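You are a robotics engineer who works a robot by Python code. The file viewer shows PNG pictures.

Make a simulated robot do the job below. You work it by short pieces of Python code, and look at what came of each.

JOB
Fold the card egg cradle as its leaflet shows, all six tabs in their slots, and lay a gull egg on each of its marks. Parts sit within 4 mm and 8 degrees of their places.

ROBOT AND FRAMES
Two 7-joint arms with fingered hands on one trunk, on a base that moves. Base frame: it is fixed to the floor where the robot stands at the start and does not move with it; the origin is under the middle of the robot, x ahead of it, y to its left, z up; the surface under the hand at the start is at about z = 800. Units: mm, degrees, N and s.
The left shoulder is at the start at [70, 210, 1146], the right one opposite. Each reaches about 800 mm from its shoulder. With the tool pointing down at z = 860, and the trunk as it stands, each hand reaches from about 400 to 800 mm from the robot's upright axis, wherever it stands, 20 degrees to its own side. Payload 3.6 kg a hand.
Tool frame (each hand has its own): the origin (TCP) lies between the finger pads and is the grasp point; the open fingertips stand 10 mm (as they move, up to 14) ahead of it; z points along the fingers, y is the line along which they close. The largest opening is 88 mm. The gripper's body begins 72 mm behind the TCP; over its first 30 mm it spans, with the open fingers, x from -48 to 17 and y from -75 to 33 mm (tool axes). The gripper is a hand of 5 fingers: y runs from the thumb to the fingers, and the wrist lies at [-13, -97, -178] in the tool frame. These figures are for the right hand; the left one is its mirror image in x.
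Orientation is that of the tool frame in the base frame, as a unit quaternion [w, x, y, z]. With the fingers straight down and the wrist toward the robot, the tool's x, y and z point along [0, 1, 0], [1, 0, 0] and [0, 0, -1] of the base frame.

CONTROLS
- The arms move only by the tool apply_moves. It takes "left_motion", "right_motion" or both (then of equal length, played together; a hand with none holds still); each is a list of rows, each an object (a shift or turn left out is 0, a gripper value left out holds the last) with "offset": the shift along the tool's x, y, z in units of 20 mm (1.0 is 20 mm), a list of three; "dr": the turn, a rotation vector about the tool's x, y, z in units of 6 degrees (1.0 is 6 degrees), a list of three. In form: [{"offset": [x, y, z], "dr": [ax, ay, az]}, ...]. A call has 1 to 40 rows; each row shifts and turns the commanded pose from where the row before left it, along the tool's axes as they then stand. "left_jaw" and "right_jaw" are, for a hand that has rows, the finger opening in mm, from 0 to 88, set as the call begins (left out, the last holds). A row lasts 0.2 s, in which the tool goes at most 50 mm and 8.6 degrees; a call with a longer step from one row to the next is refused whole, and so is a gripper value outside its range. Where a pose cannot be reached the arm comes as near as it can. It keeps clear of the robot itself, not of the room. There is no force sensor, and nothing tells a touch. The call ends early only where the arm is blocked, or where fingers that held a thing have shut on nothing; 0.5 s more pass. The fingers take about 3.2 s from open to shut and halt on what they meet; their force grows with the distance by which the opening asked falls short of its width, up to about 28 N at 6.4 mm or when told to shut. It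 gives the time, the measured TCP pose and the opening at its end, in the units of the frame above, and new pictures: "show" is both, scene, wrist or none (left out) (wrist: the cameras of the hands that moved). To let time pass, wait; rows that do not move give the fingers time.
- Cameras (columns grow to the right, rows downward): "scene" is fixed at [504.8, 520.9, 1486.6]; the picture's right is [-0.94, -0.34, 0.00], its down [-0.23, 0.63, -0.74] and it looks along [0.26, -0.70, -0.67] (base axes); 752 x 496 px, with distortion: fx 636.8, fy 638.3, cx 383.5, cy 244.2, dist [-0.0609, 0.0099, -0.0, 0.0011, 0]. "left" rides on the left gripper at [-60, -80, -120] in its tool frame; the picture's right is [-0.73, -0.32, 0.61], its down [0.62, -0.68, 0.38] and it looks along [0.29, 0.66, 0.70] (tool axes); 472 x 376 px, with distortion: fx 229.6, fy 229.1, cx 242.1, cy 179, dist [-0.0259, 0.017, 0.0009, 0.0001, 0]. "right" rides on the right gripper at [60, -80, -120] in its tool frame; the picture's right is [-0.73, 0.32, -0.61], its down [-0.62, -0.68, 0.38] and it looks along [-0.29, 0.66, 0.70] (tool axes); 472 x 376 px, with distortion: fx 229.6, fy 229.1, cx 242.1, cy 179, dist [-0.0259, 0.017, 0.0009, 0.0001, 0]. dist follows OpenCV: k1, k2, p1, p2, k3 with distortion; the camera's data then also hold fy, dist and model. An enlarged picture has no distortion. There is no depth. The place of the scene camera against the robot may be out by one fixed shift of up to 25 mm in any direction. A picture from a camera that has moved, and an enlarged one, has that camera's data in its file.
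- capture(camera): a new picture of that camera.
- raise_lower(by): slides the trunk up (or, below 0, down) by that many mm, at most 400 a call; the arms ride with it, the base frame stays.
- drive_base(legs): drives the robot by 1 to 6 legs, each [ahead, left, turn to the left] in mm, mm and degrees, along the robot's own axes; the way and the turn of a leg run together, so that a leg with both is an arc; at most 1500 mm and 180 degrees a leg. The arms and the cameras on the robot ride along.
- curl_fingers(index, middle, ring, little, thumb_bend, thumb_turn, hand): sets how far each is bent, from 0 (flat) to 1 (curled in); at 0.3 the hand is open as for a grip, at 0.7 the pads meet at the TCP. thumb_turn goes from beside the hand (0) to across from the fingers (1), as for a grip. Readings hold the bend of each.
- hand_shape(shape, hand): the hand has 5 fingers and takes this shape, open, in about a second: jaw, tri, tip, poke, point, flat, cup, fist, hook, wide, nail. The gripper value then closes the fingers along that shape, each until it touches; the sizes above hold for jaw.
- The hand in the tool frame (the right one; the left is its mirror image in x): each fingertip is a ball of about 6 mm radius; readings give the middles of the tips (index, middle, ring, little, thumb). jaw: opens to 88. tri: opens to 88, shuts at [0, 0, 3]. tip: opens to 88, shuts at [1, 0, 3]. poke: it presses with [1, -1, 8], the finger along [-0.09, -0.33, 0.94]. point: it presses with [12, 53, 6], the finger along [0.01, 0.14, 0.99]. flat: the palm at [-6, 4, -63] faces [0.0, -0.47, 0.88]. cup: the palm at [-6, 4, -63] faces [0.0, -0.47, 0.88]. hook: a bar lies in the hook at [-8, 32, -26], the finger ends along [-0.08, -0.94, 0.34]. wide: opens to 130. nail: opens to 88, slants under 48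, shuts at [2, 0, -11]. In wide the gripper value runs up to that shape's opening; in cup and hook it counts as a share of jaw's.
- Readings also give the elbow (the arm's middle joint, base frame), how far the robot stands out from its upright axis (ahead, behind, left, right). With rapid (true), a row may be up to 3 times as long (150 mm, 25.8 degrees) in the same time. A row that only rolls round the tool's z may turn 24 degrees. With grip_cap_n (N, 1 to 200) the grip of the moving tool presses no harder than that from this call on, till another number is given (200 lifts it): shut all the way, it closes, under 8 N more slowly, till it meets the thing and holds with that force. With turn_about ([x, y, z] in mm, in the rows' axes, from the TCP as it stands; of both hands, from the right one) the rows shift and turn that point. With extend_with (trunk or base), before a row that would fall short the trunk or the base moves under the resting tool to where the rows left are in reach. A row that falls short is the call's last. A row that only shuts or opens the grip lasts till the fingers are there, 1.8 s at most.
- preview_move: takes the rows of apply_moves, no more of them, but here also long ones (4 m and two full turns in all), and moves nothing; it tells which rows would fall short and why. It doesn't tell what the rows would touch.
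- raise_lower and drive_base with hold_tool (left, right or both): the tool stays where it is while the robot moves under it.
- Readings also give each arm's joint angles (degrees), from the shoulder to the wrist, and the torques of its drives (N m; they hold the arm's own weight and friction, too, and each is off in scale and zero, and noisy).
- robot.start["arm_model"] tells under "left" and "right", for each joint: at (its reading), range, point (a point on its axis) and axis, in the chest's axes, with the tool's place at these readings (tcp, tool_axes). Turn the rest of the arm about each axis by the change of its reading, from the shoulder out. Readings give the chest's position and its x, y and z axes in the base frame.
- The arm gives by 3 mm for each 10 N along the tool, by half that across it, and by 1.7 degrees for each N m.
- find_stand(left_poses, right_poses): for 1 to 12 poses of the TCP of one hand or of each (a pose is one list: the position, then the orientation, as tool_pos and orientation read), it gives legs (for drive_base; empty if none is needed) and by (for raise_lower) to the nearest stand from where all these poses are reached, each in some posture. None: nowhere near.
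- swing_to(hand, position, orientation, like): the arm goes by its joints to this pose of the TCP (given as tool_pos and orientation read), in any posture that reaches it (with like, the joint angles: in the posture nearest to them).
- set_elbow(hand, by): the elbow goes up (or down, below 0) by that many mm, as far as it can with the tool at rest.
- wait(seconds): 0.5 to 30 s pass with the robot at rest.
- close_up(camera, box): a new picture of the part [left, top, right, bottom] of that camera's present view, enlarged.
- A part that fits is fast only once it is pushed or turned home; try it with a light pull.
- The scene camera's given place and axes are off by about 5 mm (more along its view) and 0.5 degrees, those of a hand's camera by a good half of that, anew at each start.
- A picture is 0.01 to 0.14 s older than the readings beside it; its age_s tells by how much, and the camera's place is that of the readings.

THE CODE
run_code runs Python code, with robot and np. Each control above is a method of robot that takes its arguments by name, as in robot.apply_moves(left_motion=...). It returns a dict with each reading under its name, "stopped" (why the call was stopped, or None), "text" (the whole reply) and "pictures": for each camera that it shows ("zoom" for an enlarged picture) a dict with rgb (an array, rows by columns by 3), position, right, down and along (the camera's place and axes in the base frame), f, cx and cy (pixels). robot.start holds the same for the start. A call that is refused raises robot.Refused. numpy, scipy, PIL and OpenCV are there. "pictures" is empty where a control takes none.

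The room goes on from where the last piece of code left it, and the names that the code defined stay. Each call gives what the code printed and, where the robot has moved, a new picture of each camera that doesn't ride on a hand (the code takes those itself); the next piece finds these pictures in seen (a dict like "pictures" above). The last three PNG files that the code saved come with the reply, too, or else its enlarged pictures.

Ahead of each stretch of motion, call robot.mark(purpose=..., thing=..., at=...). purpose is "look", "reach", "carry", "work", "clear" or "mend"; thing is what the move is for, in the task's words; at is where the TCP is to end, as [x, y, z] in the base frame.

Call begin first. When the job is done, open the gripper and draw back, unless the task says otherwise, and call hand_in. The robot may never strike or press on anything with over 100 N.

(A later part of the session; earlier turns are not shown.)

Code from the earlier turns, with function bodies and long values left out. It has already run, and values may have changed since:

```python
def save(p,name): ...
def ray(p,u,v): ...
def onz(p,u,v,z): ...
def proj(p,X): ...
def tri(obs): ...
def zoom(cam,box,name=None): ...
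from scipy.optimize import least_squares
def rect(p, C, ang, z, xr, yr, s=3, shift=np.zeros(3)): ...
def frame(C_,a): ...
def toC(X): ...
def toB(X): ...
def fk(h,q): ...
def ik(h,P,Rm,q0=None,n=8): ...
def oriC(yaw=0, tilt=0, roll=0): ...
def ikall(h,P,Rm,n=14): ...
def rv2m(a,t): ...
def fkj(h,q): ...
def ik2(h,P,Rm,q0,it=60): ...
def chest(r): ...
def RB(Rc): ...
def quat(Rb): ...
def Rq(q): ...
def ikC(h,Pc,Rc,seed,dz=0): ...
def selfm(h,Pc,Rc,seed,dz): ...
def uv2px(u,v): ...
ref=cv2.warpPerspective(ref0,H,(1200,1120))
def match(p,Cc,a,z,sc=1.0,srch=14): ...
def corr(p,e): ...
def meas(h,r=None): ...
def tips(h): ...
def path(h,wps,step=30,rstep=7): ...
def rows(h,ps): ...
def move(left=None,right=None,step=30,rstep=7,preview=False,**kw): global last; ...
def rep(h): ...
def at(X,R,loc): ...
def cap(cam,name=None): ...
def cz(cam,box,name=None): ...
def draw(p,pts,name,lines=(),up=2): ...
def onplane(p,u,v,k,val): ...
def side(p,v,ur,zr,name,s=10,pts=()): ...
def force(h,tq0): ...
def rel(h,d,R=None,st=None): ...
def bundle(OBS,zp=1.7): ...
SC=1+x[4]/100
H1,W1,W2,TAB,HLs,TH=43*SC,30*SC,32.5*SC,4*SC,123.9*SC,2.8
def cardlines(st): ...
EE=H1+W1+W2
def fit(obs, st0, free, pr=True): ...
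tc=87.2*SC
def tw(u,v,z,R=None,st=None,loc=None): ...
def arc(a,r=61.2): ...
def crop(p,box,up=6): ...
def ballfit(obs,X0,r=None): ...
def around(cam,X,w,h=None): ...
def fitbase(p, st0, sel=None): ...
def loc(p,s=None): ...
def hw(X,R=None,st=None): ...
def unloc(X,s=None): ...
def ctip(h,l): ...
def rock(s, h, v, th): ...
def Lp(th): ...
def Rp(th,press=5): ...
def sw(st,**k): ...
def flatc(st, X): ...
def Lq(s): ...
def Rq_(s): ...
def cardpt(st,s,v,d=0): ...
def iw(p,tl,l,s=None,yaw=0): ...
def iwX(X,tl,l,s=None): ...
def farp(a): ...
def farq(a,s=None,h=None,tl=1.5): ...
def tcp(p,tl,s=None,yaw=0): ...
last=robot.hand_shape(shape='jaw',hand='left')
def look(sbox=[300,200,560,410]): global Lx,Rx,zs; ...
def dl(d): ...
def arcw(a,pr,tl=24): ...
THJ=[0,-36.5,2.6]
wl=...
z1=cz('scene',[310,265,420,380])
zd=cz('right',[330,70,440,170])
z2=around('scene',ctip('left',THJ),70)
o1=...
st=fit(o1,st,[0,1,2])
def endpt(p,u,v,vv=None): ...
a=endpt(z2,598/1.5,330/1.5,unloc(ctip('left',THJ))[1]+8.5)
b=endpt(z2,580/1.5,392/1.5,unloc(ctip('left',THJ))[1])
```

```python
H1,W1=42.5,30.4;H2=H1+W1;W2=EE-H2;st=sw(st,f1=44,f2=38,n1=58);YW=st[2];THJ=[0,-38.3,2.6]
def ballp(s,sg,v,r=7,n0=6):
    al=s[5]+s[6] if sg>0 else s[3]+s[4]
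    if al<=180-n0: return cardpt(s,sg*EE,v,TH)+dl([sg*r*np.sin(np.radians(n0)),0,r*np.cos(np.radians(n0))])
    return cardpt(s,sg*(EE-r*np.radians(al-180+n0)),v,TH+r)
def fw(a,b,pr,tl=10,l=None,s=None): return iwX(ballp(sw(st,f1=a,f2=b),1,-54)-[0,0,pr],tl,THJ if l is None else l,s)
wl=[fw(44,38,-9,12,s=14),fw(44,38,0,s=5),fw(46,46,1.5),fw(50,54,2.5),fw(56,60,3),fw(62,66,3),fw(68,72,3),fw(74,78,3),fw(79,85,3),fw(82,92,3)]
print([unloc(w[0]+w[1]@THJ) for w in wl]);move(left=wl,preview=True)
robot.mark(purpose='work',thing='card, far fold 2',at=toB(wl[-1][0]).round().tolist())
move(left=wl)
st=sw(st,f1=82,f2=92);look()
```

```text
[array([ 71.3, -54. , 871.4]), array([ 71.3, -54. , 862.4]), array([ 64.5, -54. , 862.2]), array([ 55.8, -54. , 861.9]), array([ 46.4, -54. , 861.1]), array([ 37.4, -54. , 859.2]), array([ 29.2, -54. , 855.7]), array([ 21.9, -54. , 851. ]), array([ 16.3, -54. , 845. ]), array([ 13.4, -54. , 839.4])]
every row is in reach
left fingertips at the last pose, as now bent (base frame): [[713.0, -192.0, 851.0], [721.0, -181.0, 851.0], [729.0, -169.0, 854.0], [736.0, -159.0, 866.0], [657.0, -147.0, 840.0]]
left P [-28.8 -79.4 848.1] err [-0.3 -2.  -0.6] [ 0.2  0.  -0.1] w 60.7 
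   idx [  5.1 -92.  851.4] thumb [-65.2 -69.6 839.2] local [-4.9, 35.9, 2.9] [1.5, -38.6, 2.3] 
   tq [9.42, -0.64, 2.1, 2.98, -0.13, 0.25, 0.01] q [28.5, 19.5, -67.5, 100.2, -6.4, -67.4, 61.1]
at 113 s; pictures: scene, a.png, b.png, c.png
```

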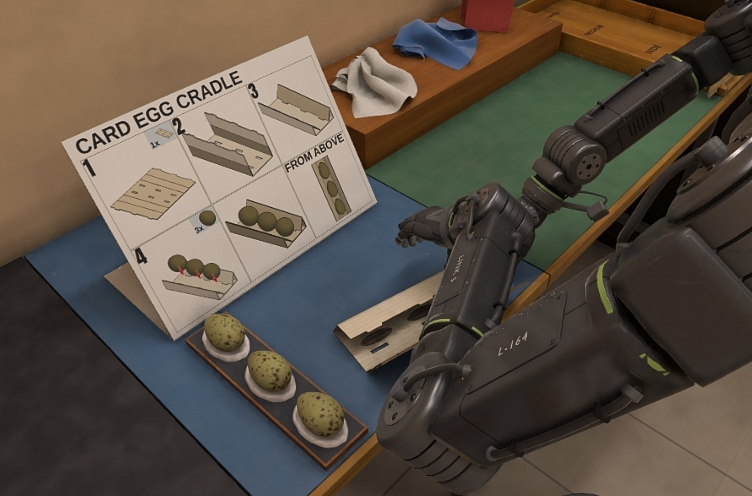

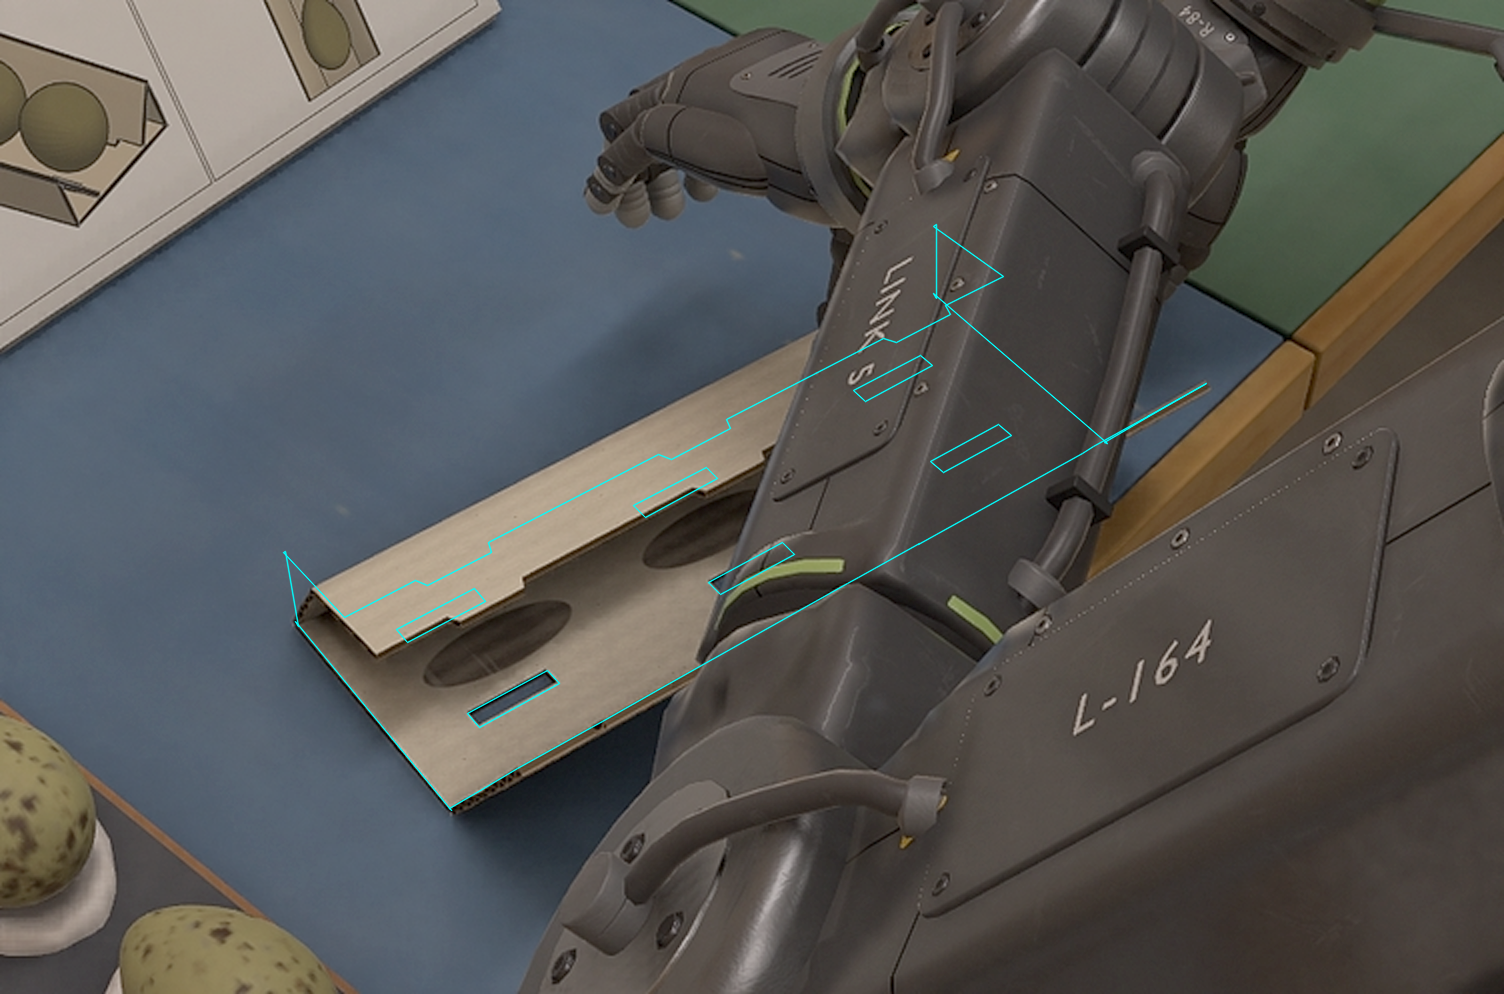

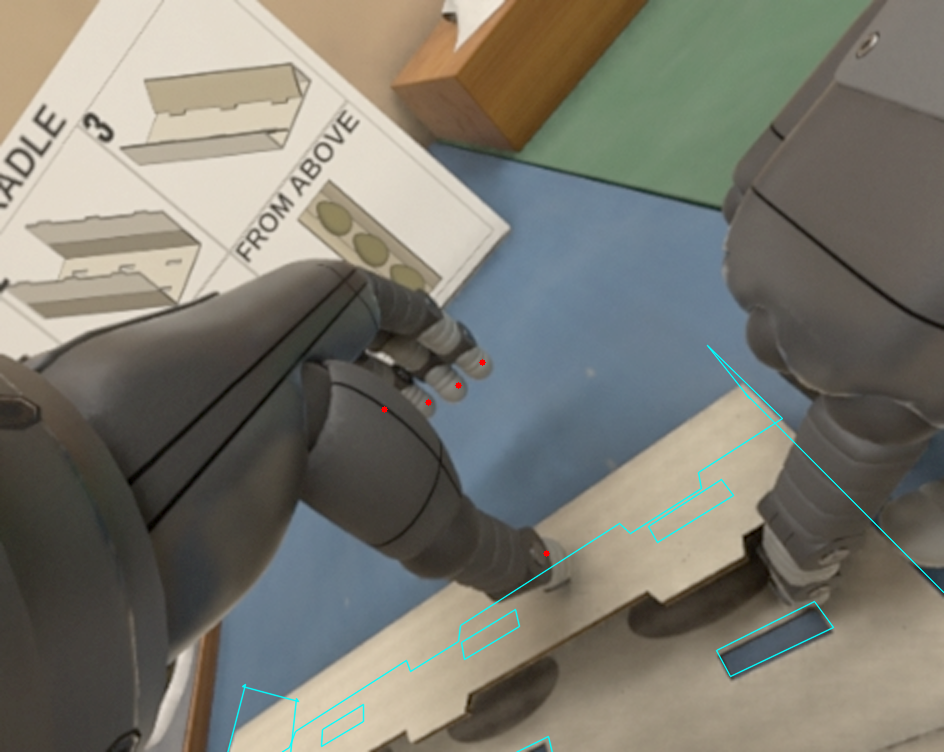

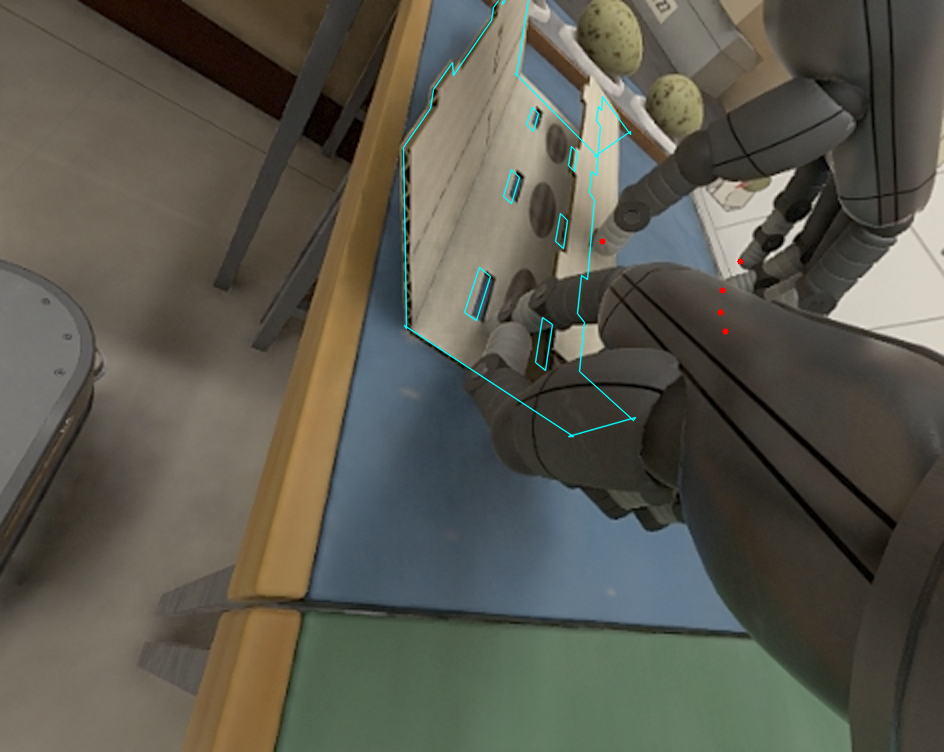

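```python
z1=cz('scene',[320,295,420,380]);draw(z1,[],'a.png',up=2)
zd=cz('right',[265,80,345,150]);draw(zd,[],'b.png')
za=cz('left',[240,230,440,330]);draw(za,[],'c.png')
```

```text
at 113 s; pictures: a.png, b.png, c.png
```

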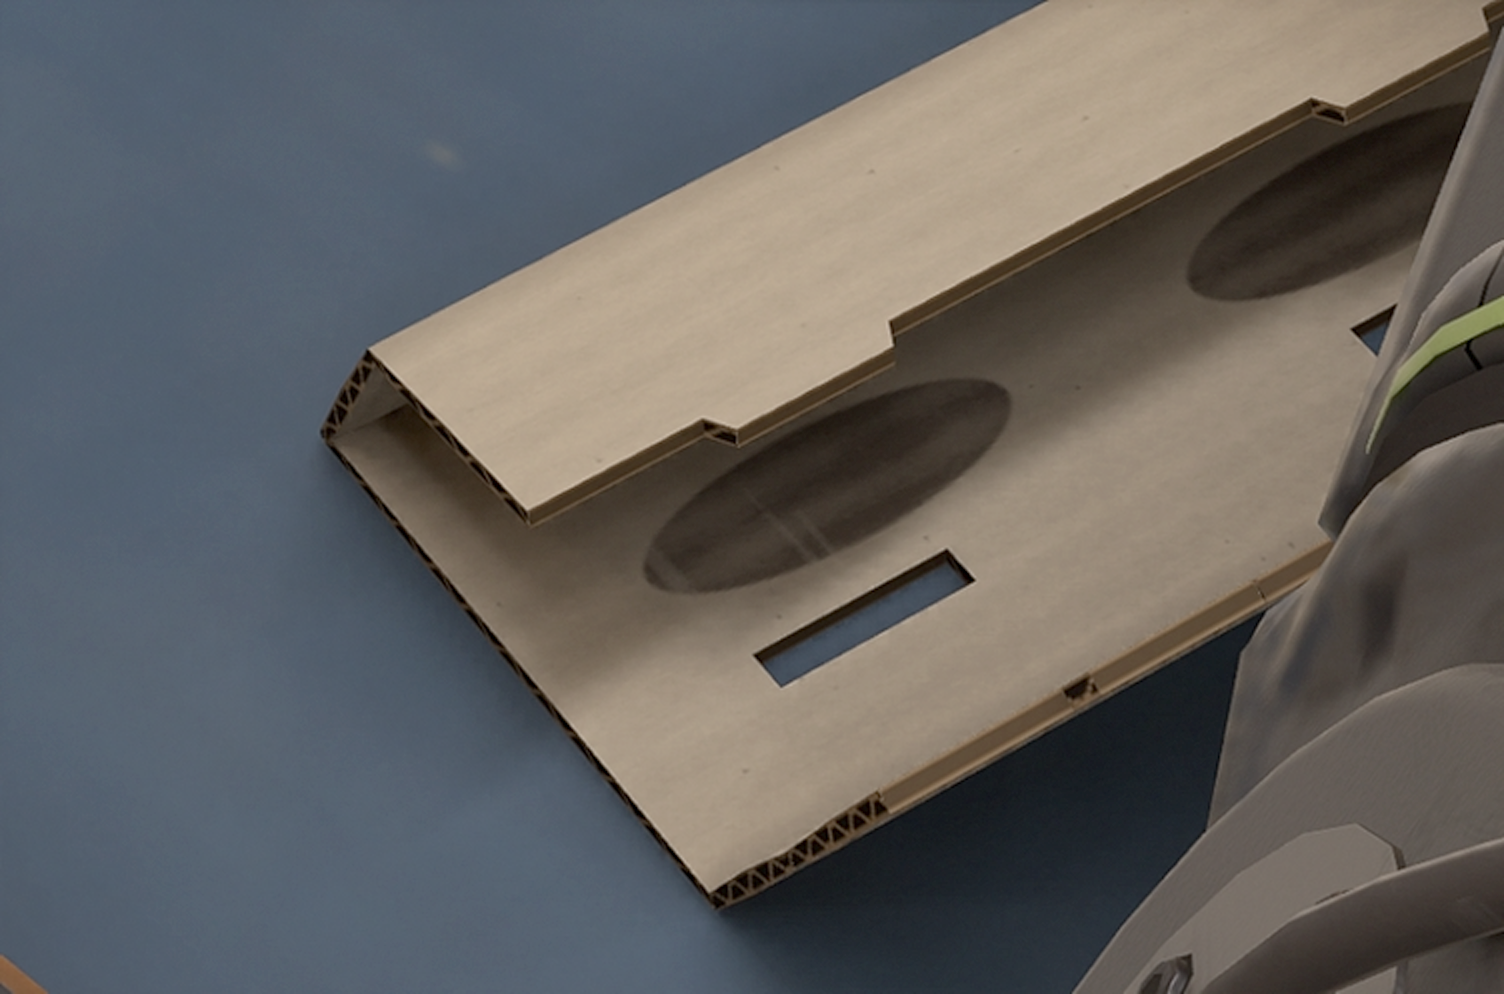

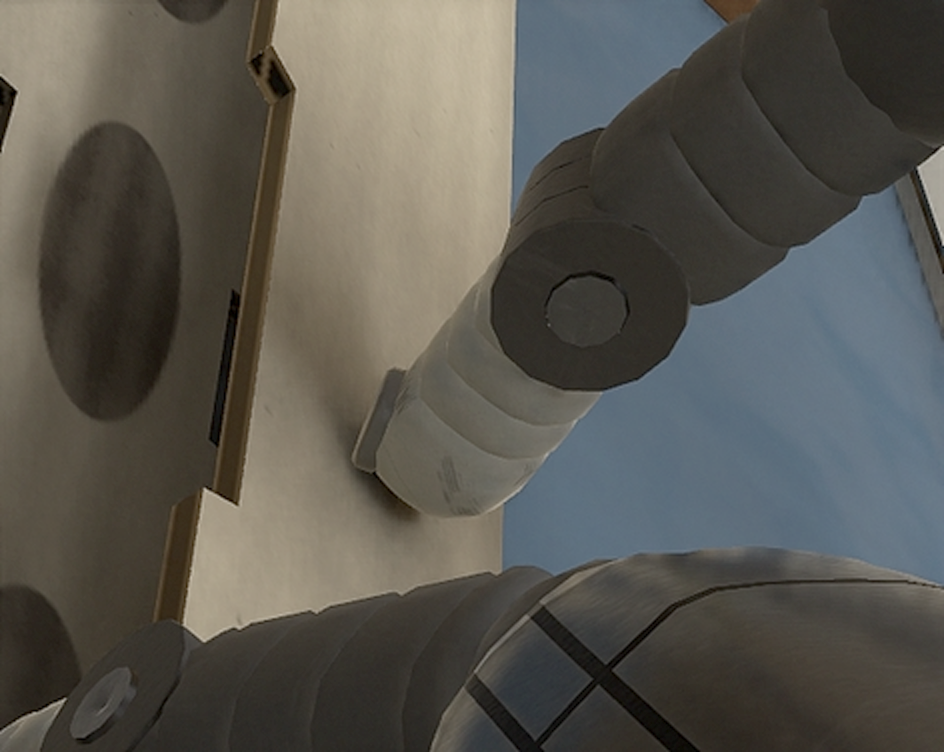

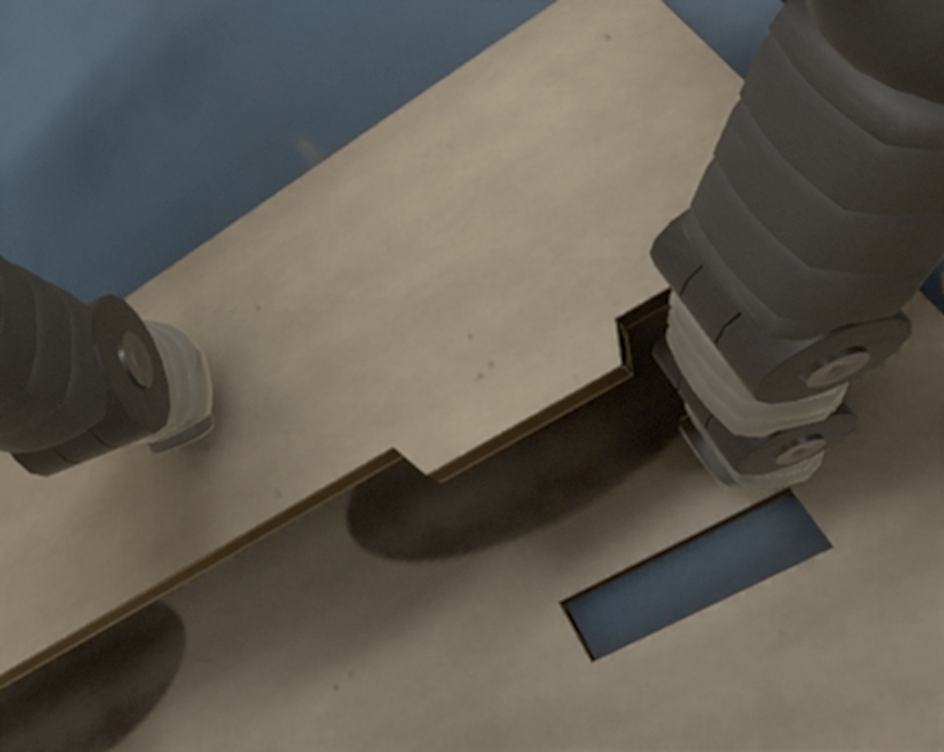

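```python
st=fit([(z1,752/2,656/2,-16*SC,tc+14*SC),(z1,976/2,582/2,-22*SC,tc-14*SC),(z1,1350/2,330/2,-16*SC,14*SC),(z1,529/2,510/2,EE,HLs,2.8),(z1,531/2,526/2,EE,HLs,0),(z1,371/2,348/2,H2+.01,HLs,2.8),(z1,1311/2,98/2,EE,13,2.8),(z1,737/2,430/2,EE+TAB,tc+11.2,2.8)],sw(st,f1=115,f2=62),[0,1,2,5,6])
print(flatc(st,ctip('left',THJ)),unloc(ctip('left',THJ)),unloc(cardpt(st,EE,0)),unloc(tips('right')[0]))
for n,(u,v) in {'ball':(452,445),'IP':(585,310),'nail':(362,462)}.items(): print(n,endpt(zd,u/2,v/2,-54-(8.5 if n=='IP' else 0)))
print(endpt(zd,240/2,505/2,-tc+13),unloc(cardpt(st,EE,-tc+13,2.8)))
```

```text
st [-66.3 -13.8 -12.5  58.    0.  116.5  56.5   0.    0. ] cam [ 0. -0. -0.] res [ 0.  -0.1  0.3 -0.1 -0.1  0.  -0.2  0.  -0.2  0.2  0.2  0.1  0.1 -0.1
 -0.2 -0. ]
(np.float64(89.9), np.float64(-53.9), np.float64(8.5)) [ 13.4 -53.9 839.4] [ -5.4   0.  830.4] [  -8.1 -102.5  806.5]
ball [ 15.4 -54.  840. ]
IP [  8.4 -62.5 858.5]
nail [ 11.7 -54.  833.6]
[ -2.3 -75.7 835.3] [ -5.1 -75.7 833.2]
at 113 s; pictures: none, as the robot has not moved
```

```python
def fw(a,b,pr=0,tl=8,l=None,s=None): return iwX(ballp(sw(st,f1=a,f2=b),1,-54,n0=-10)-[0,0,pr],tl,THJ if l is None else l,s)
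wl=[fw(116.5,56.5,-1,s=5)]
robot.mark(purpose='mend',thing='card, far flap edge',at=toB(wl[-1][0]).round().tolist())
move(left=wl);print(unloc(ctip('left',THJ)))
def look2():
    global z1,zd,za
    z1=cz('scene',[320,280,430,380]);draw(z1,[],'a.png',cardlines(st),up=2)
    zd=cz('right',[235,70,365,180]);draw(zd,[],'b.png')
    za=cz('left',[170,140,440,370]);draw(za,[],'c.png')
look2()
```

```text
left P [-46.7 -73.2 847.9] err [ 0.7  0.1 -1.1] [ 0.  -0.2  0.3] w 58.8 
   idx [-12.6 -85.6 850.1] thumb [-84.  -66.3 840.6] local [-4.9, 35.9, 2.9] [-1.2, -38.5, 1.9] 
   tq [9.55, 0.04, 2.46, 3.85, -0.4, 0.11, -0.02] q [27.6, 21.1, -68.3, 103.8, -5.4, -70.1, 61.8]
[ -6.3 -54.  841.1]
at 115 s; pictures: scene, a.png, b.png, c.png
```

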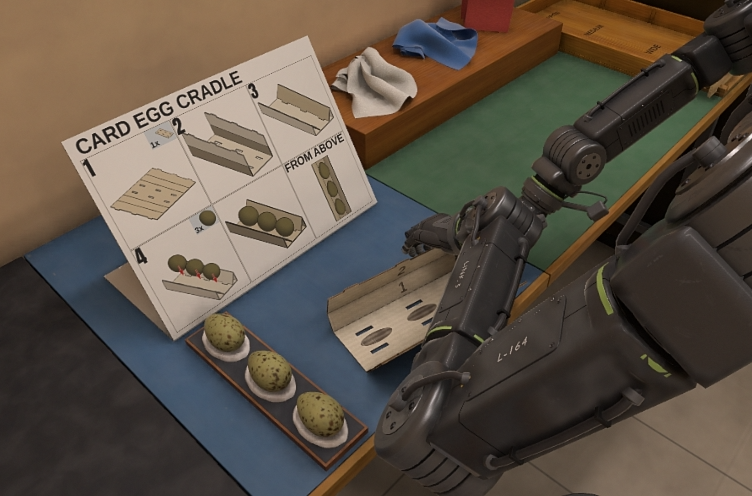

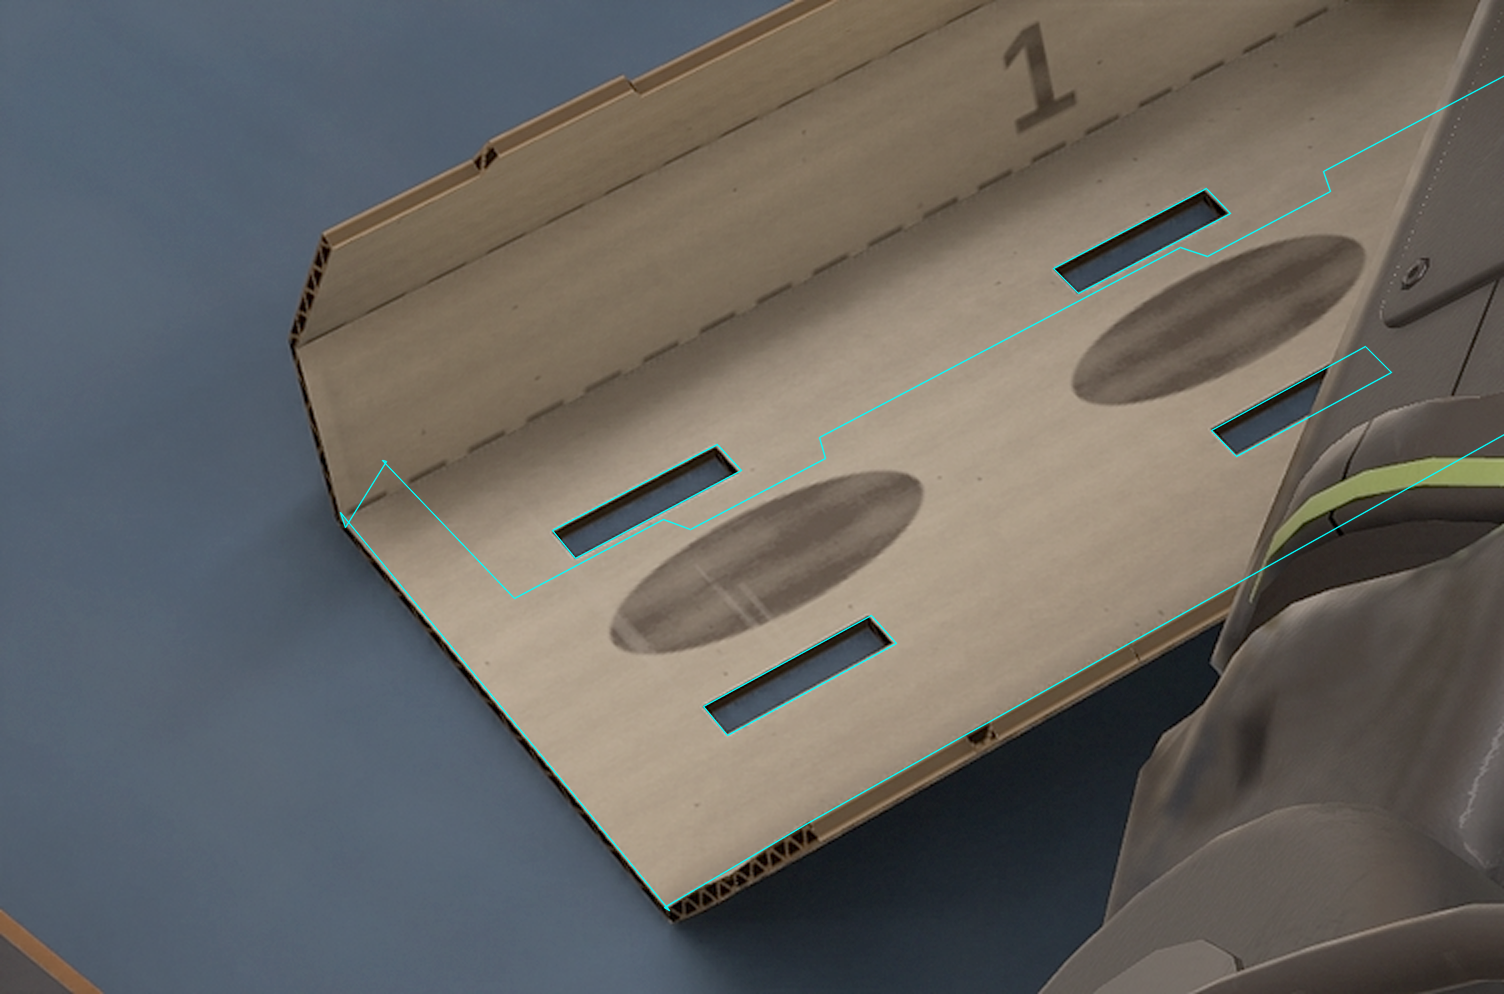

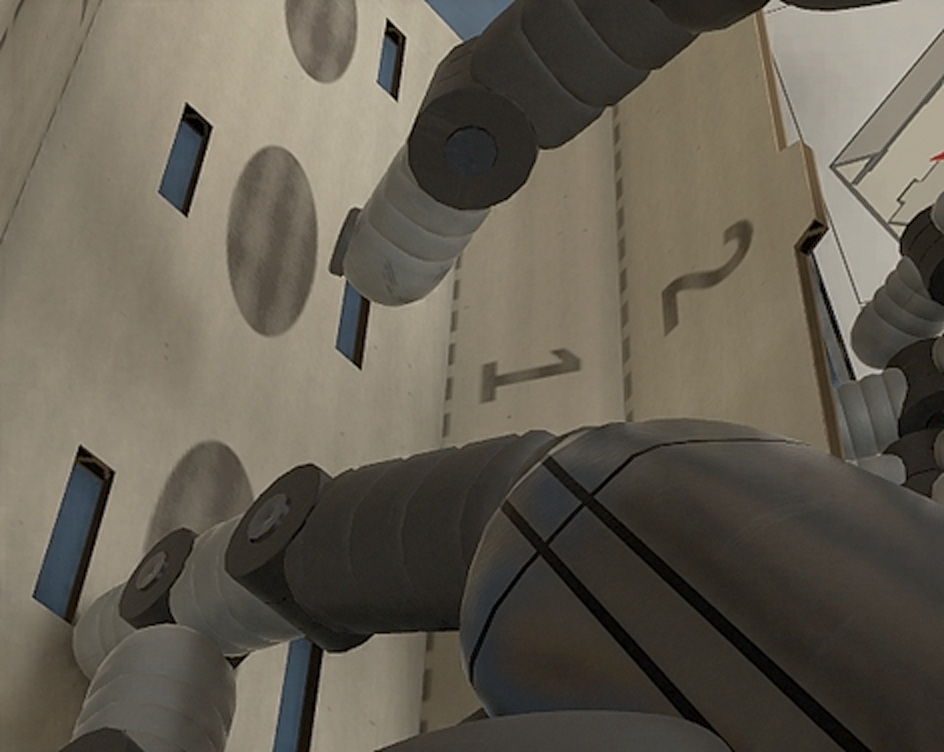

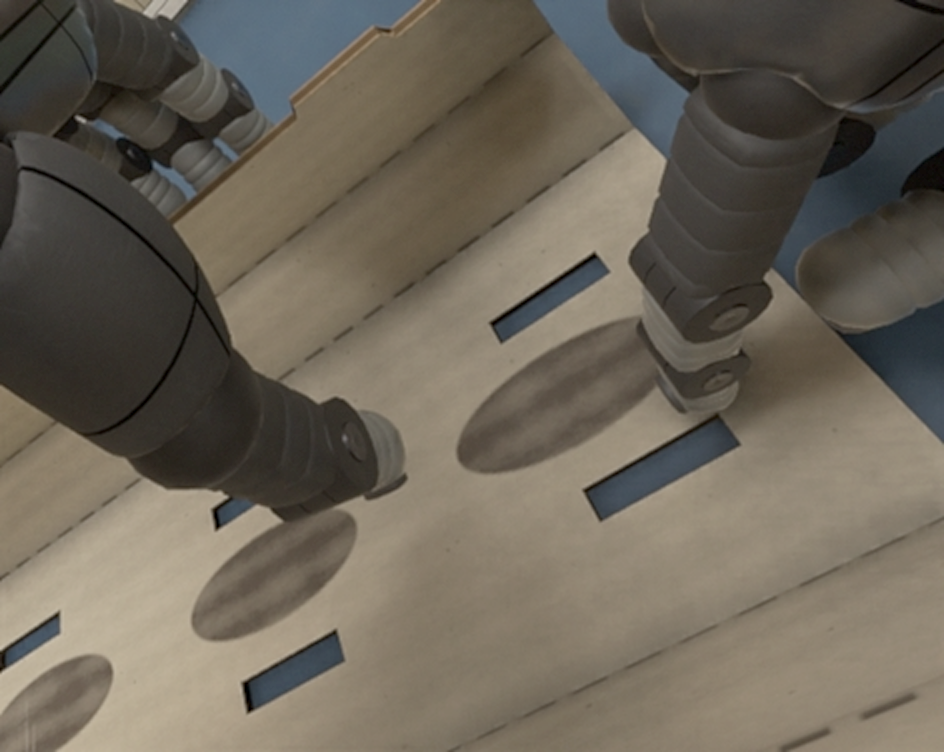

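```python
st=fit([(z1,552/2,532/2,22*SC,tc+14*SC),(z1,727/2,736/2,-22*SC,tc+14*SC),(z1,1206/2,188/2,22*SC,-14*SC),(z1,332/2,247/2,EE,HLs,0),(z1,323/2,234/2,EE,HLs,2.8),(z1,294/2,346/2,H2,HLs,1.4),(z1,638/2,94/2,EE,tc-13,0)],sw(st,f1=73,f2=42),[0,1,2,5,6])
print(unloc(cardpt(st,EE,-54,2.8)),unloc(ctip('left',THJ)))
def camshift(p,obs):
    f=lambda x:np.r_[np.concatenate([(proj(p,toB(cardpt(st,*o[2:]))+x)[0]-o[:2])*150/p['f']/.3 for o in obs]),x/2.5]
    r=least_squares(f,np.zeros(3));q=dict(p);q['position']=p['position']-r.x;print('shift',r.x,r.fun[:-3]*.3);return q
q=camshift(zd,[(186/2,216/2,-16*SC,-14*SC),(158/2,194/2,-22*SC,-14*SC),(361/2,370/2,22*SC,-14*SC),(78/2,445/2,-22*SC,-tc+14*SC),(797/2,246/2,EE,-13,0),(397/2,101/2,22*SC,tc-14*SC)])
qa=camshift(za,[(489/2,324/2,22*SC,-tc+14*SC),(601/2,521/2,-22*SC,-tc+14*SC),(740/2,445/2,-22*SC,-tc-14*SC),(296/2,117/2,EE,-tc+13,0),(246/2,712/2,-22*SC,14*SC)])
X,e=tri([(q,397/2,255/2),(qa,362/2,452/2)]);print(unloc(toC(X)),e)
```

```text
st [-66.3 -13.7 -12.4  58.    0.   72.2  38.    0.    0. ] cam [-0.  0.  0.] res [-0.  -0.   0.2  0.1 -0.2  0.  -0.   0.1 -0.2 -0.3  0.1 -0.1  0.2  0.3]
[ 41.3 -54.  862.1] [ -6.3 -54.1 841.1]
shift [-5.2 -8.3  7.1] [ 0.4  0.8  0.1  0.3  0.9  1.3  0.1  1.2 -1.9 -4.   0.7  0.6]
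shift [-1.5 -0.6  6.9] [-1.  -2.3 -0.4 -0.6  1.6 -1.7  1.2  3.7 -1.8  0.9]
[ -7.7 -53.6 838.1] [0.1, 0.1]
at 115 s; pictures: none, as the robot has not moved
```

```python
THJ=[0,-39.5,4.7]
def fw(a,b,pr=0,tl=8,l=None,s=None): return iwX(ballp(sw(st,f1=a,f2=b),1,-54,n0=-14)-[0,0,pr],tl,THJ if l is None else l,s)
wl=[iw([14,-54,868],12,THJ,20),iw([37,-54,877],11,THJ,15),fw(72,38,0,10,s=4.5),fw(72,44,1.2,10),fw(72,52,2,9),fw(72,60,2.5,9),fw(73,68,2.5,8)]
print([unloc(w[0]+w[1]@THJ) for w in wl]);move(left=wl,preview=True)
robot.mark(purpose='work',thing='card, far fold 2',at=toB(wl[-1][0]).round().tolist())
move(left=wl)
st=sw(st,f1=73,f2=68);look2()
```

```text
[array([ 14., -54., 868.]), array([ 37., -54., 877.]), array([ 39.7, -54. , 868.9]), array([ 36.4, -54. , 866.4]), array([ 32.1, -54. , 863.4]), array([ 28.2, -54. , 860.1]), array([ 23.8, -54. , 856.5])]
every row is in reach
left fingertips at the last pose, as now bent (base frame): [[722.0, -199.0, 868.0], [731.0, -188.0, 867.0], [738.0, -176.0, 871.0], [746.0, -165.0, 883.0], [666.0, -152.0, 859.0]]
left P [-16.9 -81.5 867.2] err [ 0.2 -1.6  0.5] [ 0.  -0.2  0.2] w 58.4 
   idx [ 17.2 -93.9 869.4] thumb [-52.2 -74.1 859.1] local [-4.9, 35.9, 2.9] [-0.3, -36.8, 2.9] 
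   tq [12.34, -1.09, 3.18, 3.91, -0.65, 0.26, 0.02] q [31.8, 18.7, -66.7, 100.6, -1.6, -70.5, 59.3]
at 118 s; pictures: scene, a.png, b.png, c.png
```

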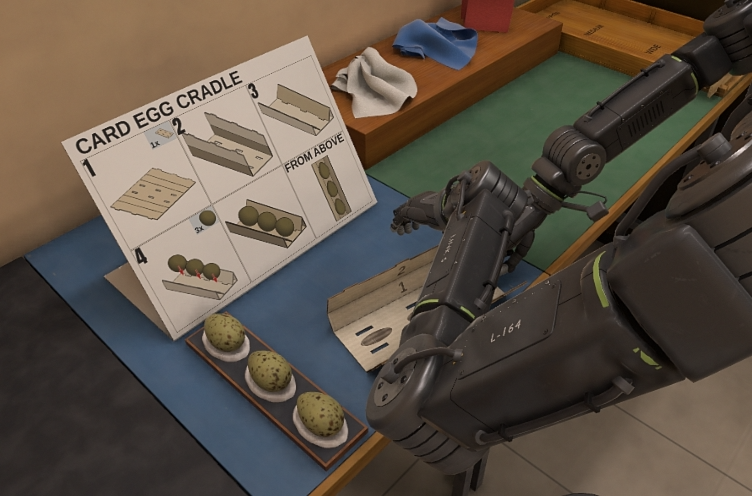

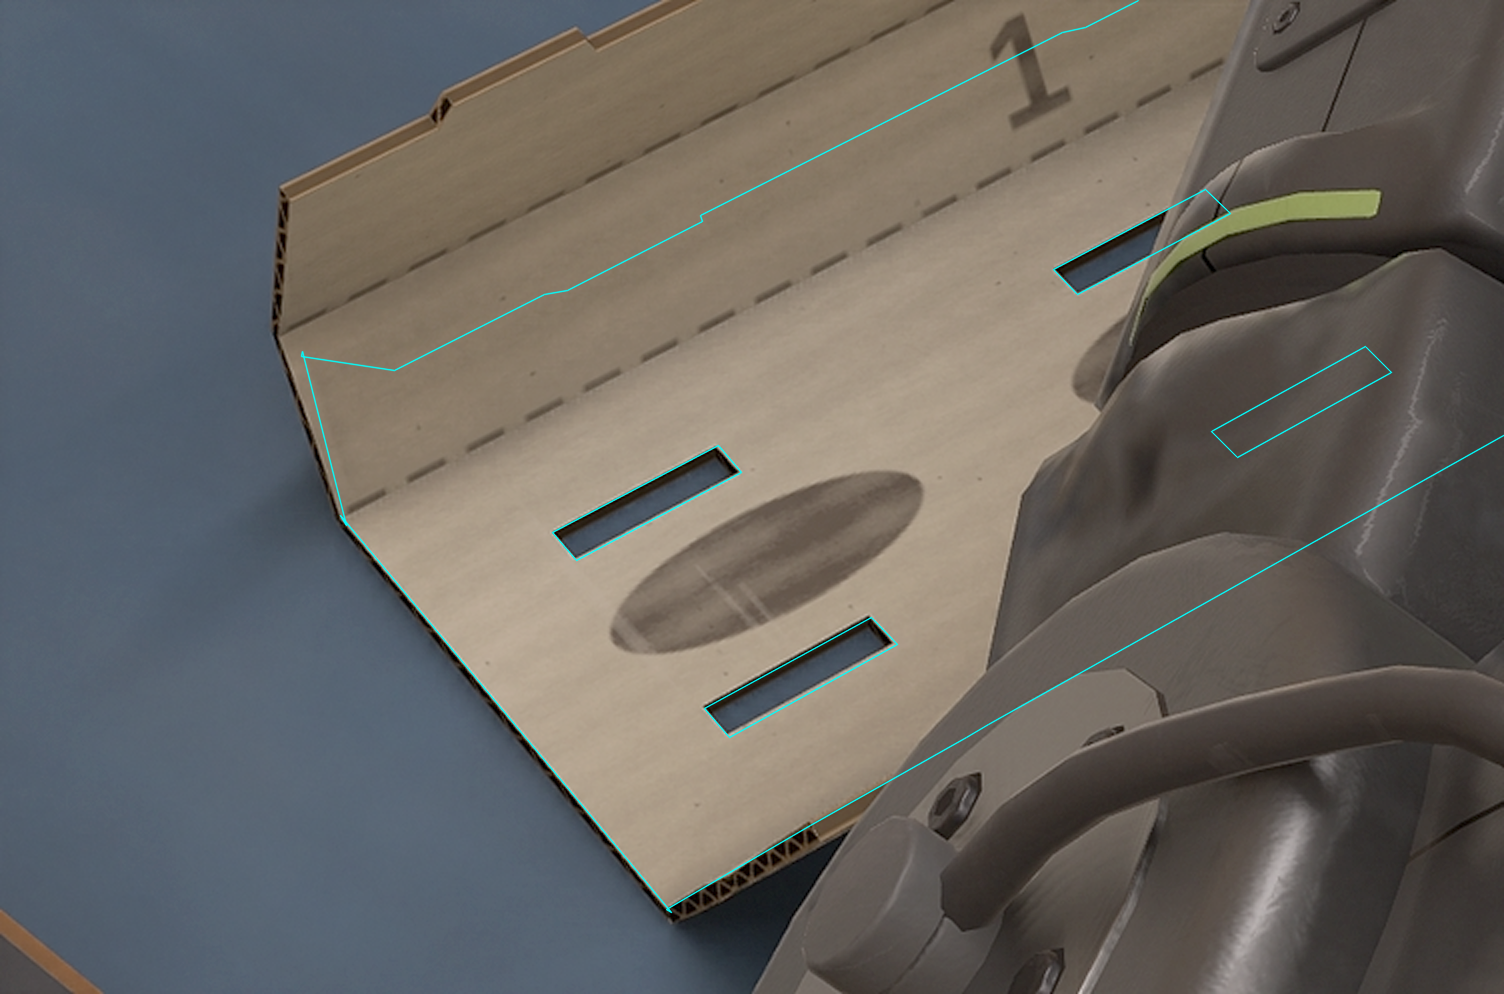

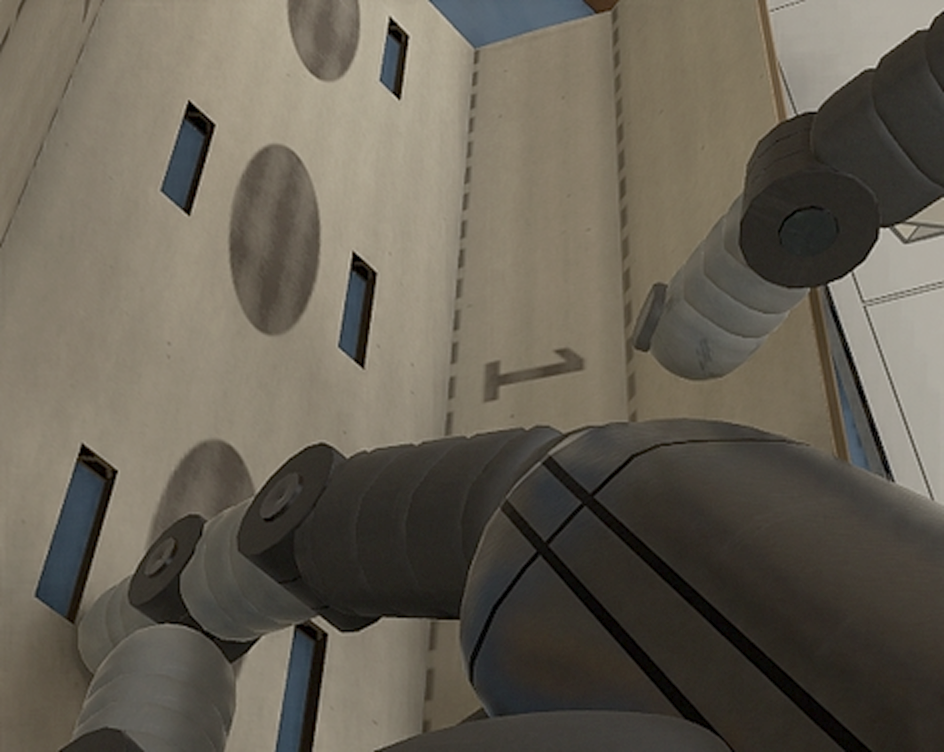

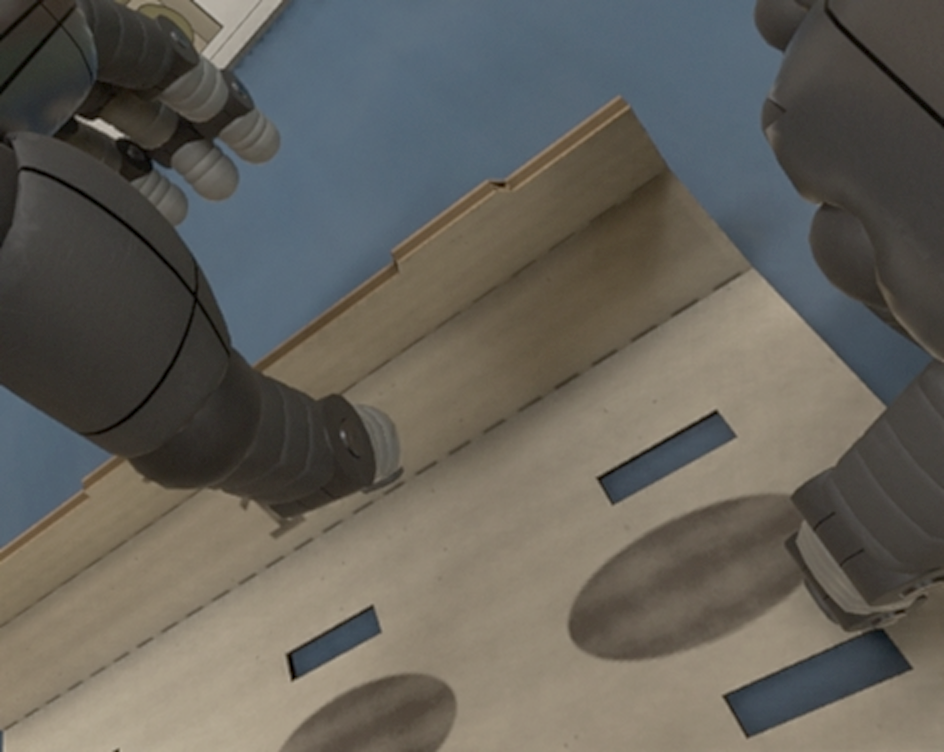

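```python
st=fit([(z1,552/2,532/2,22*SC,tc+14*SC),(z1,727/2,736/2,-22*SC,tc+14*SC),(z1,1053/2,269/2,22*SC,14*SC),(z1,290/2,198/2,EE,HLs,0),(z1,279/2,186/2,EE,HLs,2.8),(z1,276/2,334/2,H2,HLs,1.4),(z1,596/2,51/2,EE,tc-13,0)],sw(st,f1=64,f2=33),[5,6])
print(unloc(cardpt(st,EE,-54,2.8)))
THJ=[0,-38.5,4.2]
def fw(a,b,pr=0,tl=8,l=None,s=None,n0=-12): return iwX(ballp(sw(st,f1=a,f2=b),1,-54,n0=n0)-[0,0,pr],tl,THJ if l is None else l,s)
wl=[iw([33,-54,873],11,THJ,20),fw(st[5],st[6],-6,11,s=18),fw(st[5],st[6],0,10,s=4)]
robot.mark(purpose='mend',thing='card, far flap edge',at=toB(wl[-1][0]).round().tolist())
move(left=wl)
z1=cz('scene',[320,280,430,380]);draw(z1,[],'a.png',cardlines(st),up=2)
zd=around('right',ctip('left',THJ),80);draw(zd,[ctip('left',THJ)],'b.png',cardlines(st))
z2=around('scene',ctip('left',THJ),70);draw(z2,[ctip('left',THJ)],'c.png',cardlines(st),up=1.5)
```

```text
st [-66.3 -13.7 -12.4  58.    0.   61.8  37.7   0.    0. ] cam [ 0. -0.  0.] res [-0.  -0.   0.2  0.1 -0.1 -0.1 -0.1  0.3 -0.  -0.   0.2 -0.1 -0.1 -0.1]
[ 52.6 -54.  861.4]
left P [  9.3 -86.7 878.6] err [ 1.  -1.3 -0.4] [-0.  -0.2  0.1] w 58.4 
   idx [ 43.3 -99.2 882.1] thumb [-25.6 -79.4 869.2] local [-4.9, 35.9, 2.9] [-0.3, -36.8, 2.9] 
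   tq [12.55, -1.3, 3.22, 3.87, -0.72, 0.37, 0.0] q [33.9, 17.1, -65.2, 97.1, -0.9, -68.2, 57.9]
at 119 s; pictures: scene, a.png, b.png, c.png
```

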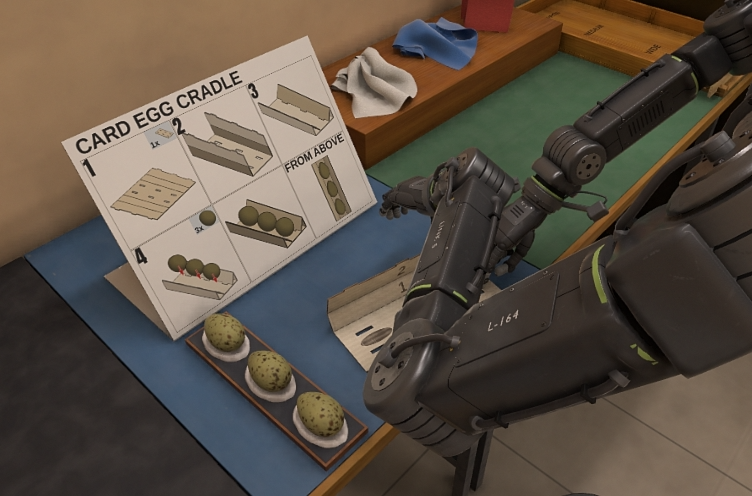

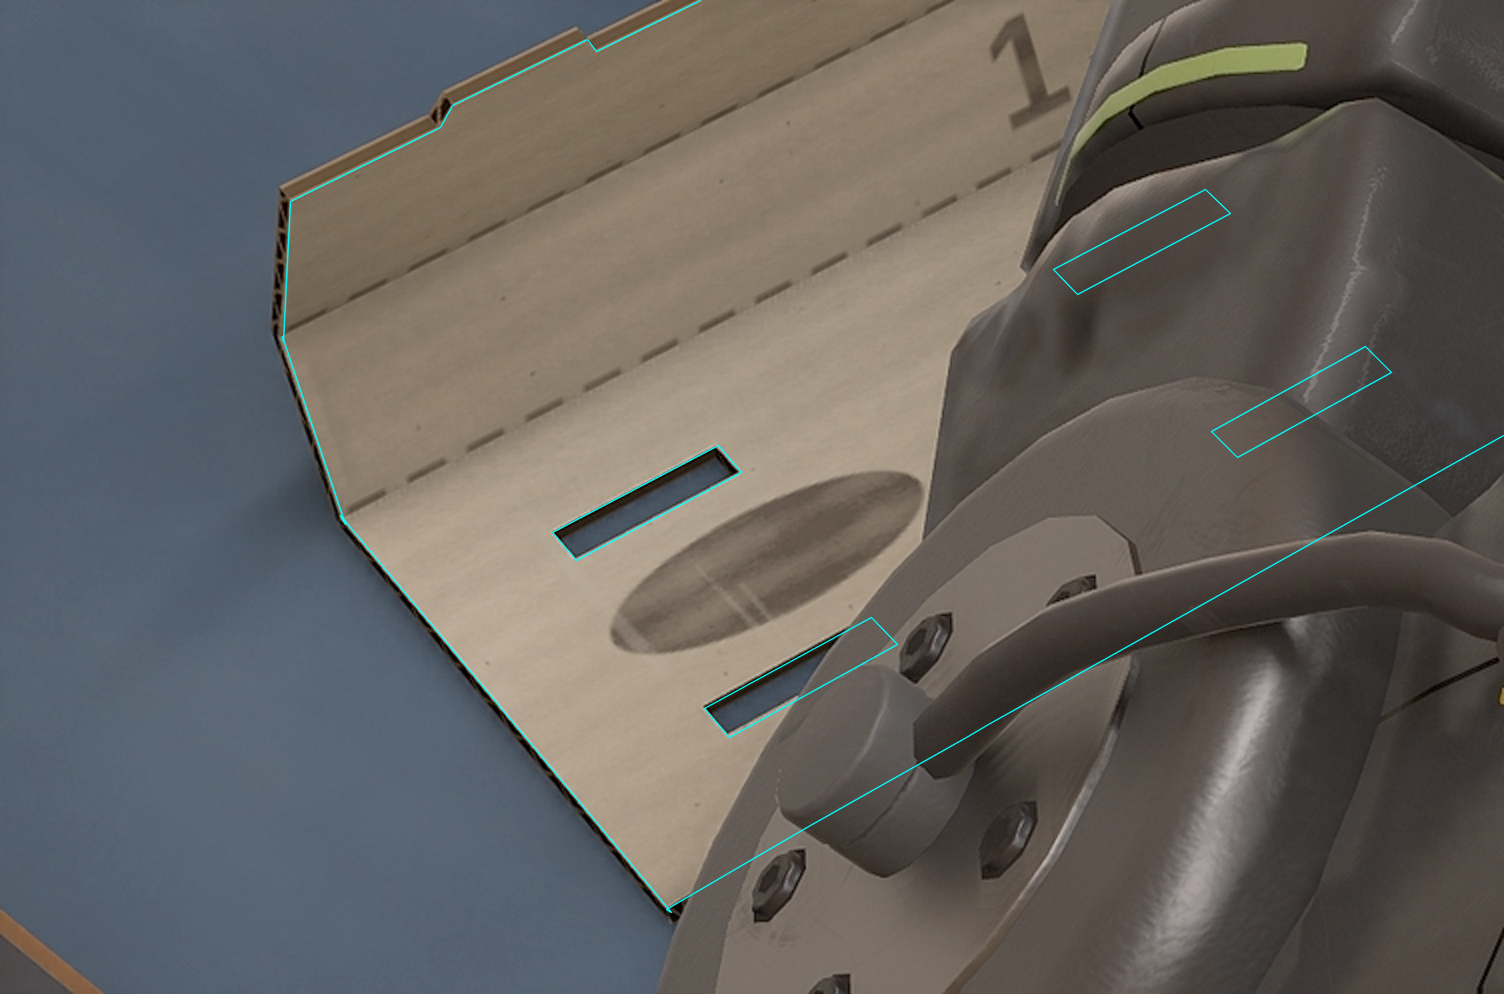

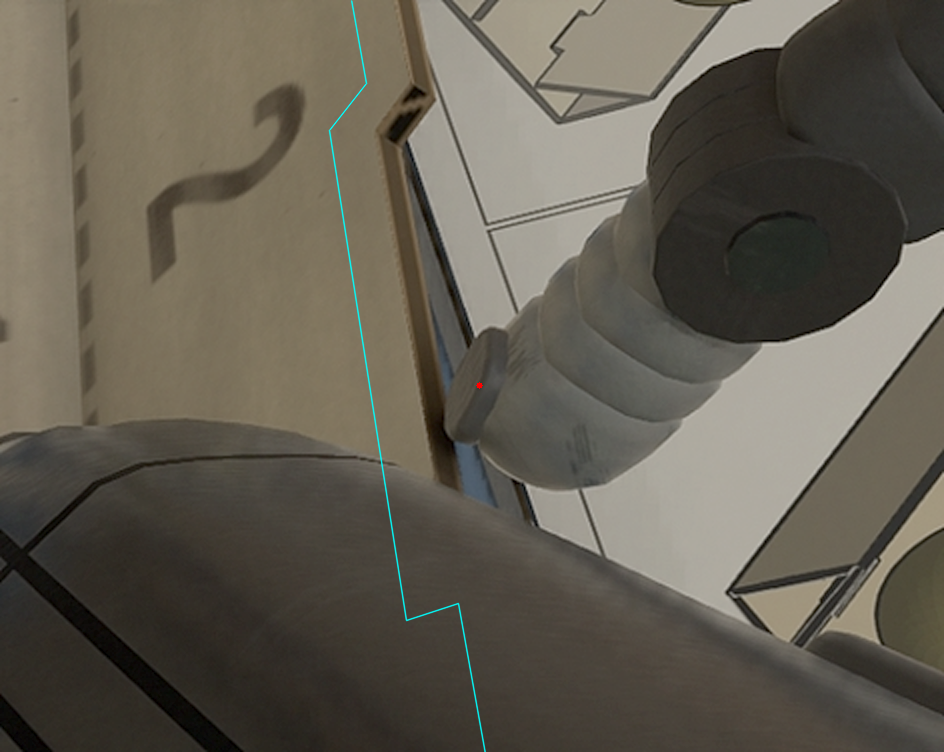

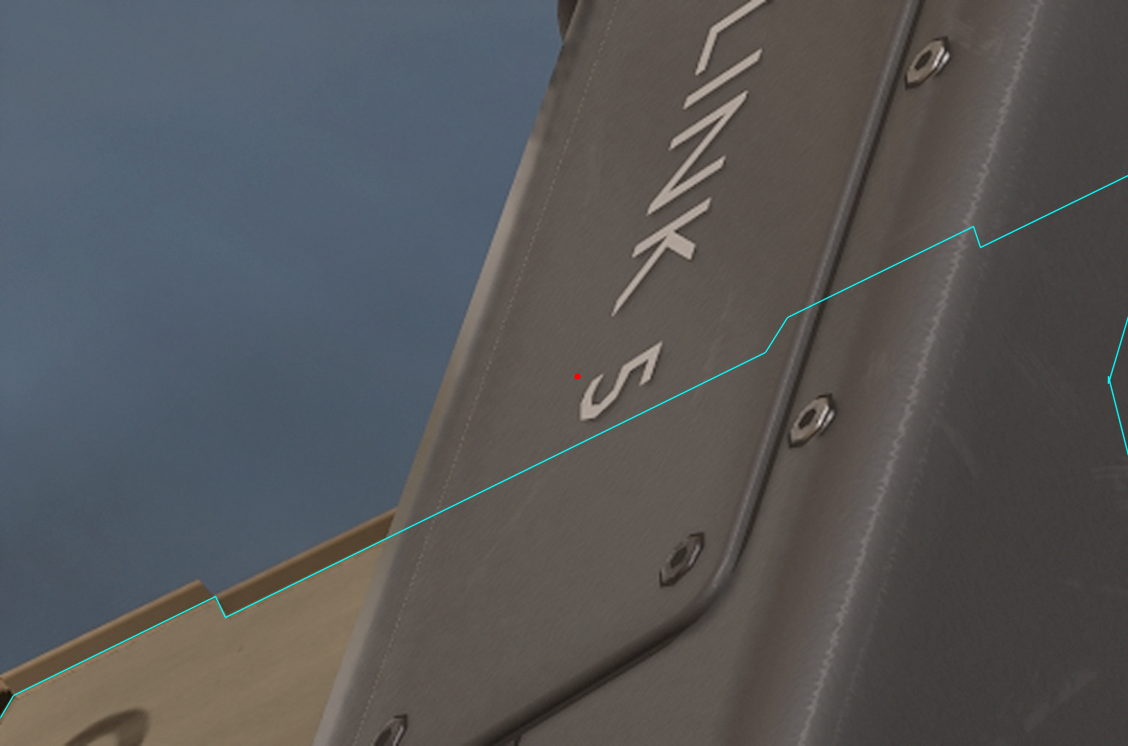

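```python
za=cz('left',[235,240,325,310]);draw(za,[ctip('left',THJ)],'c.png',cardlines(st));print(unloc(toC(za['position'])),unloc(toC(zd['position'])))
```

```text
[ -11.7 -113.2  983.3] [ -76.  -230.   921.8]
at 119 s; pictures: c.png
```

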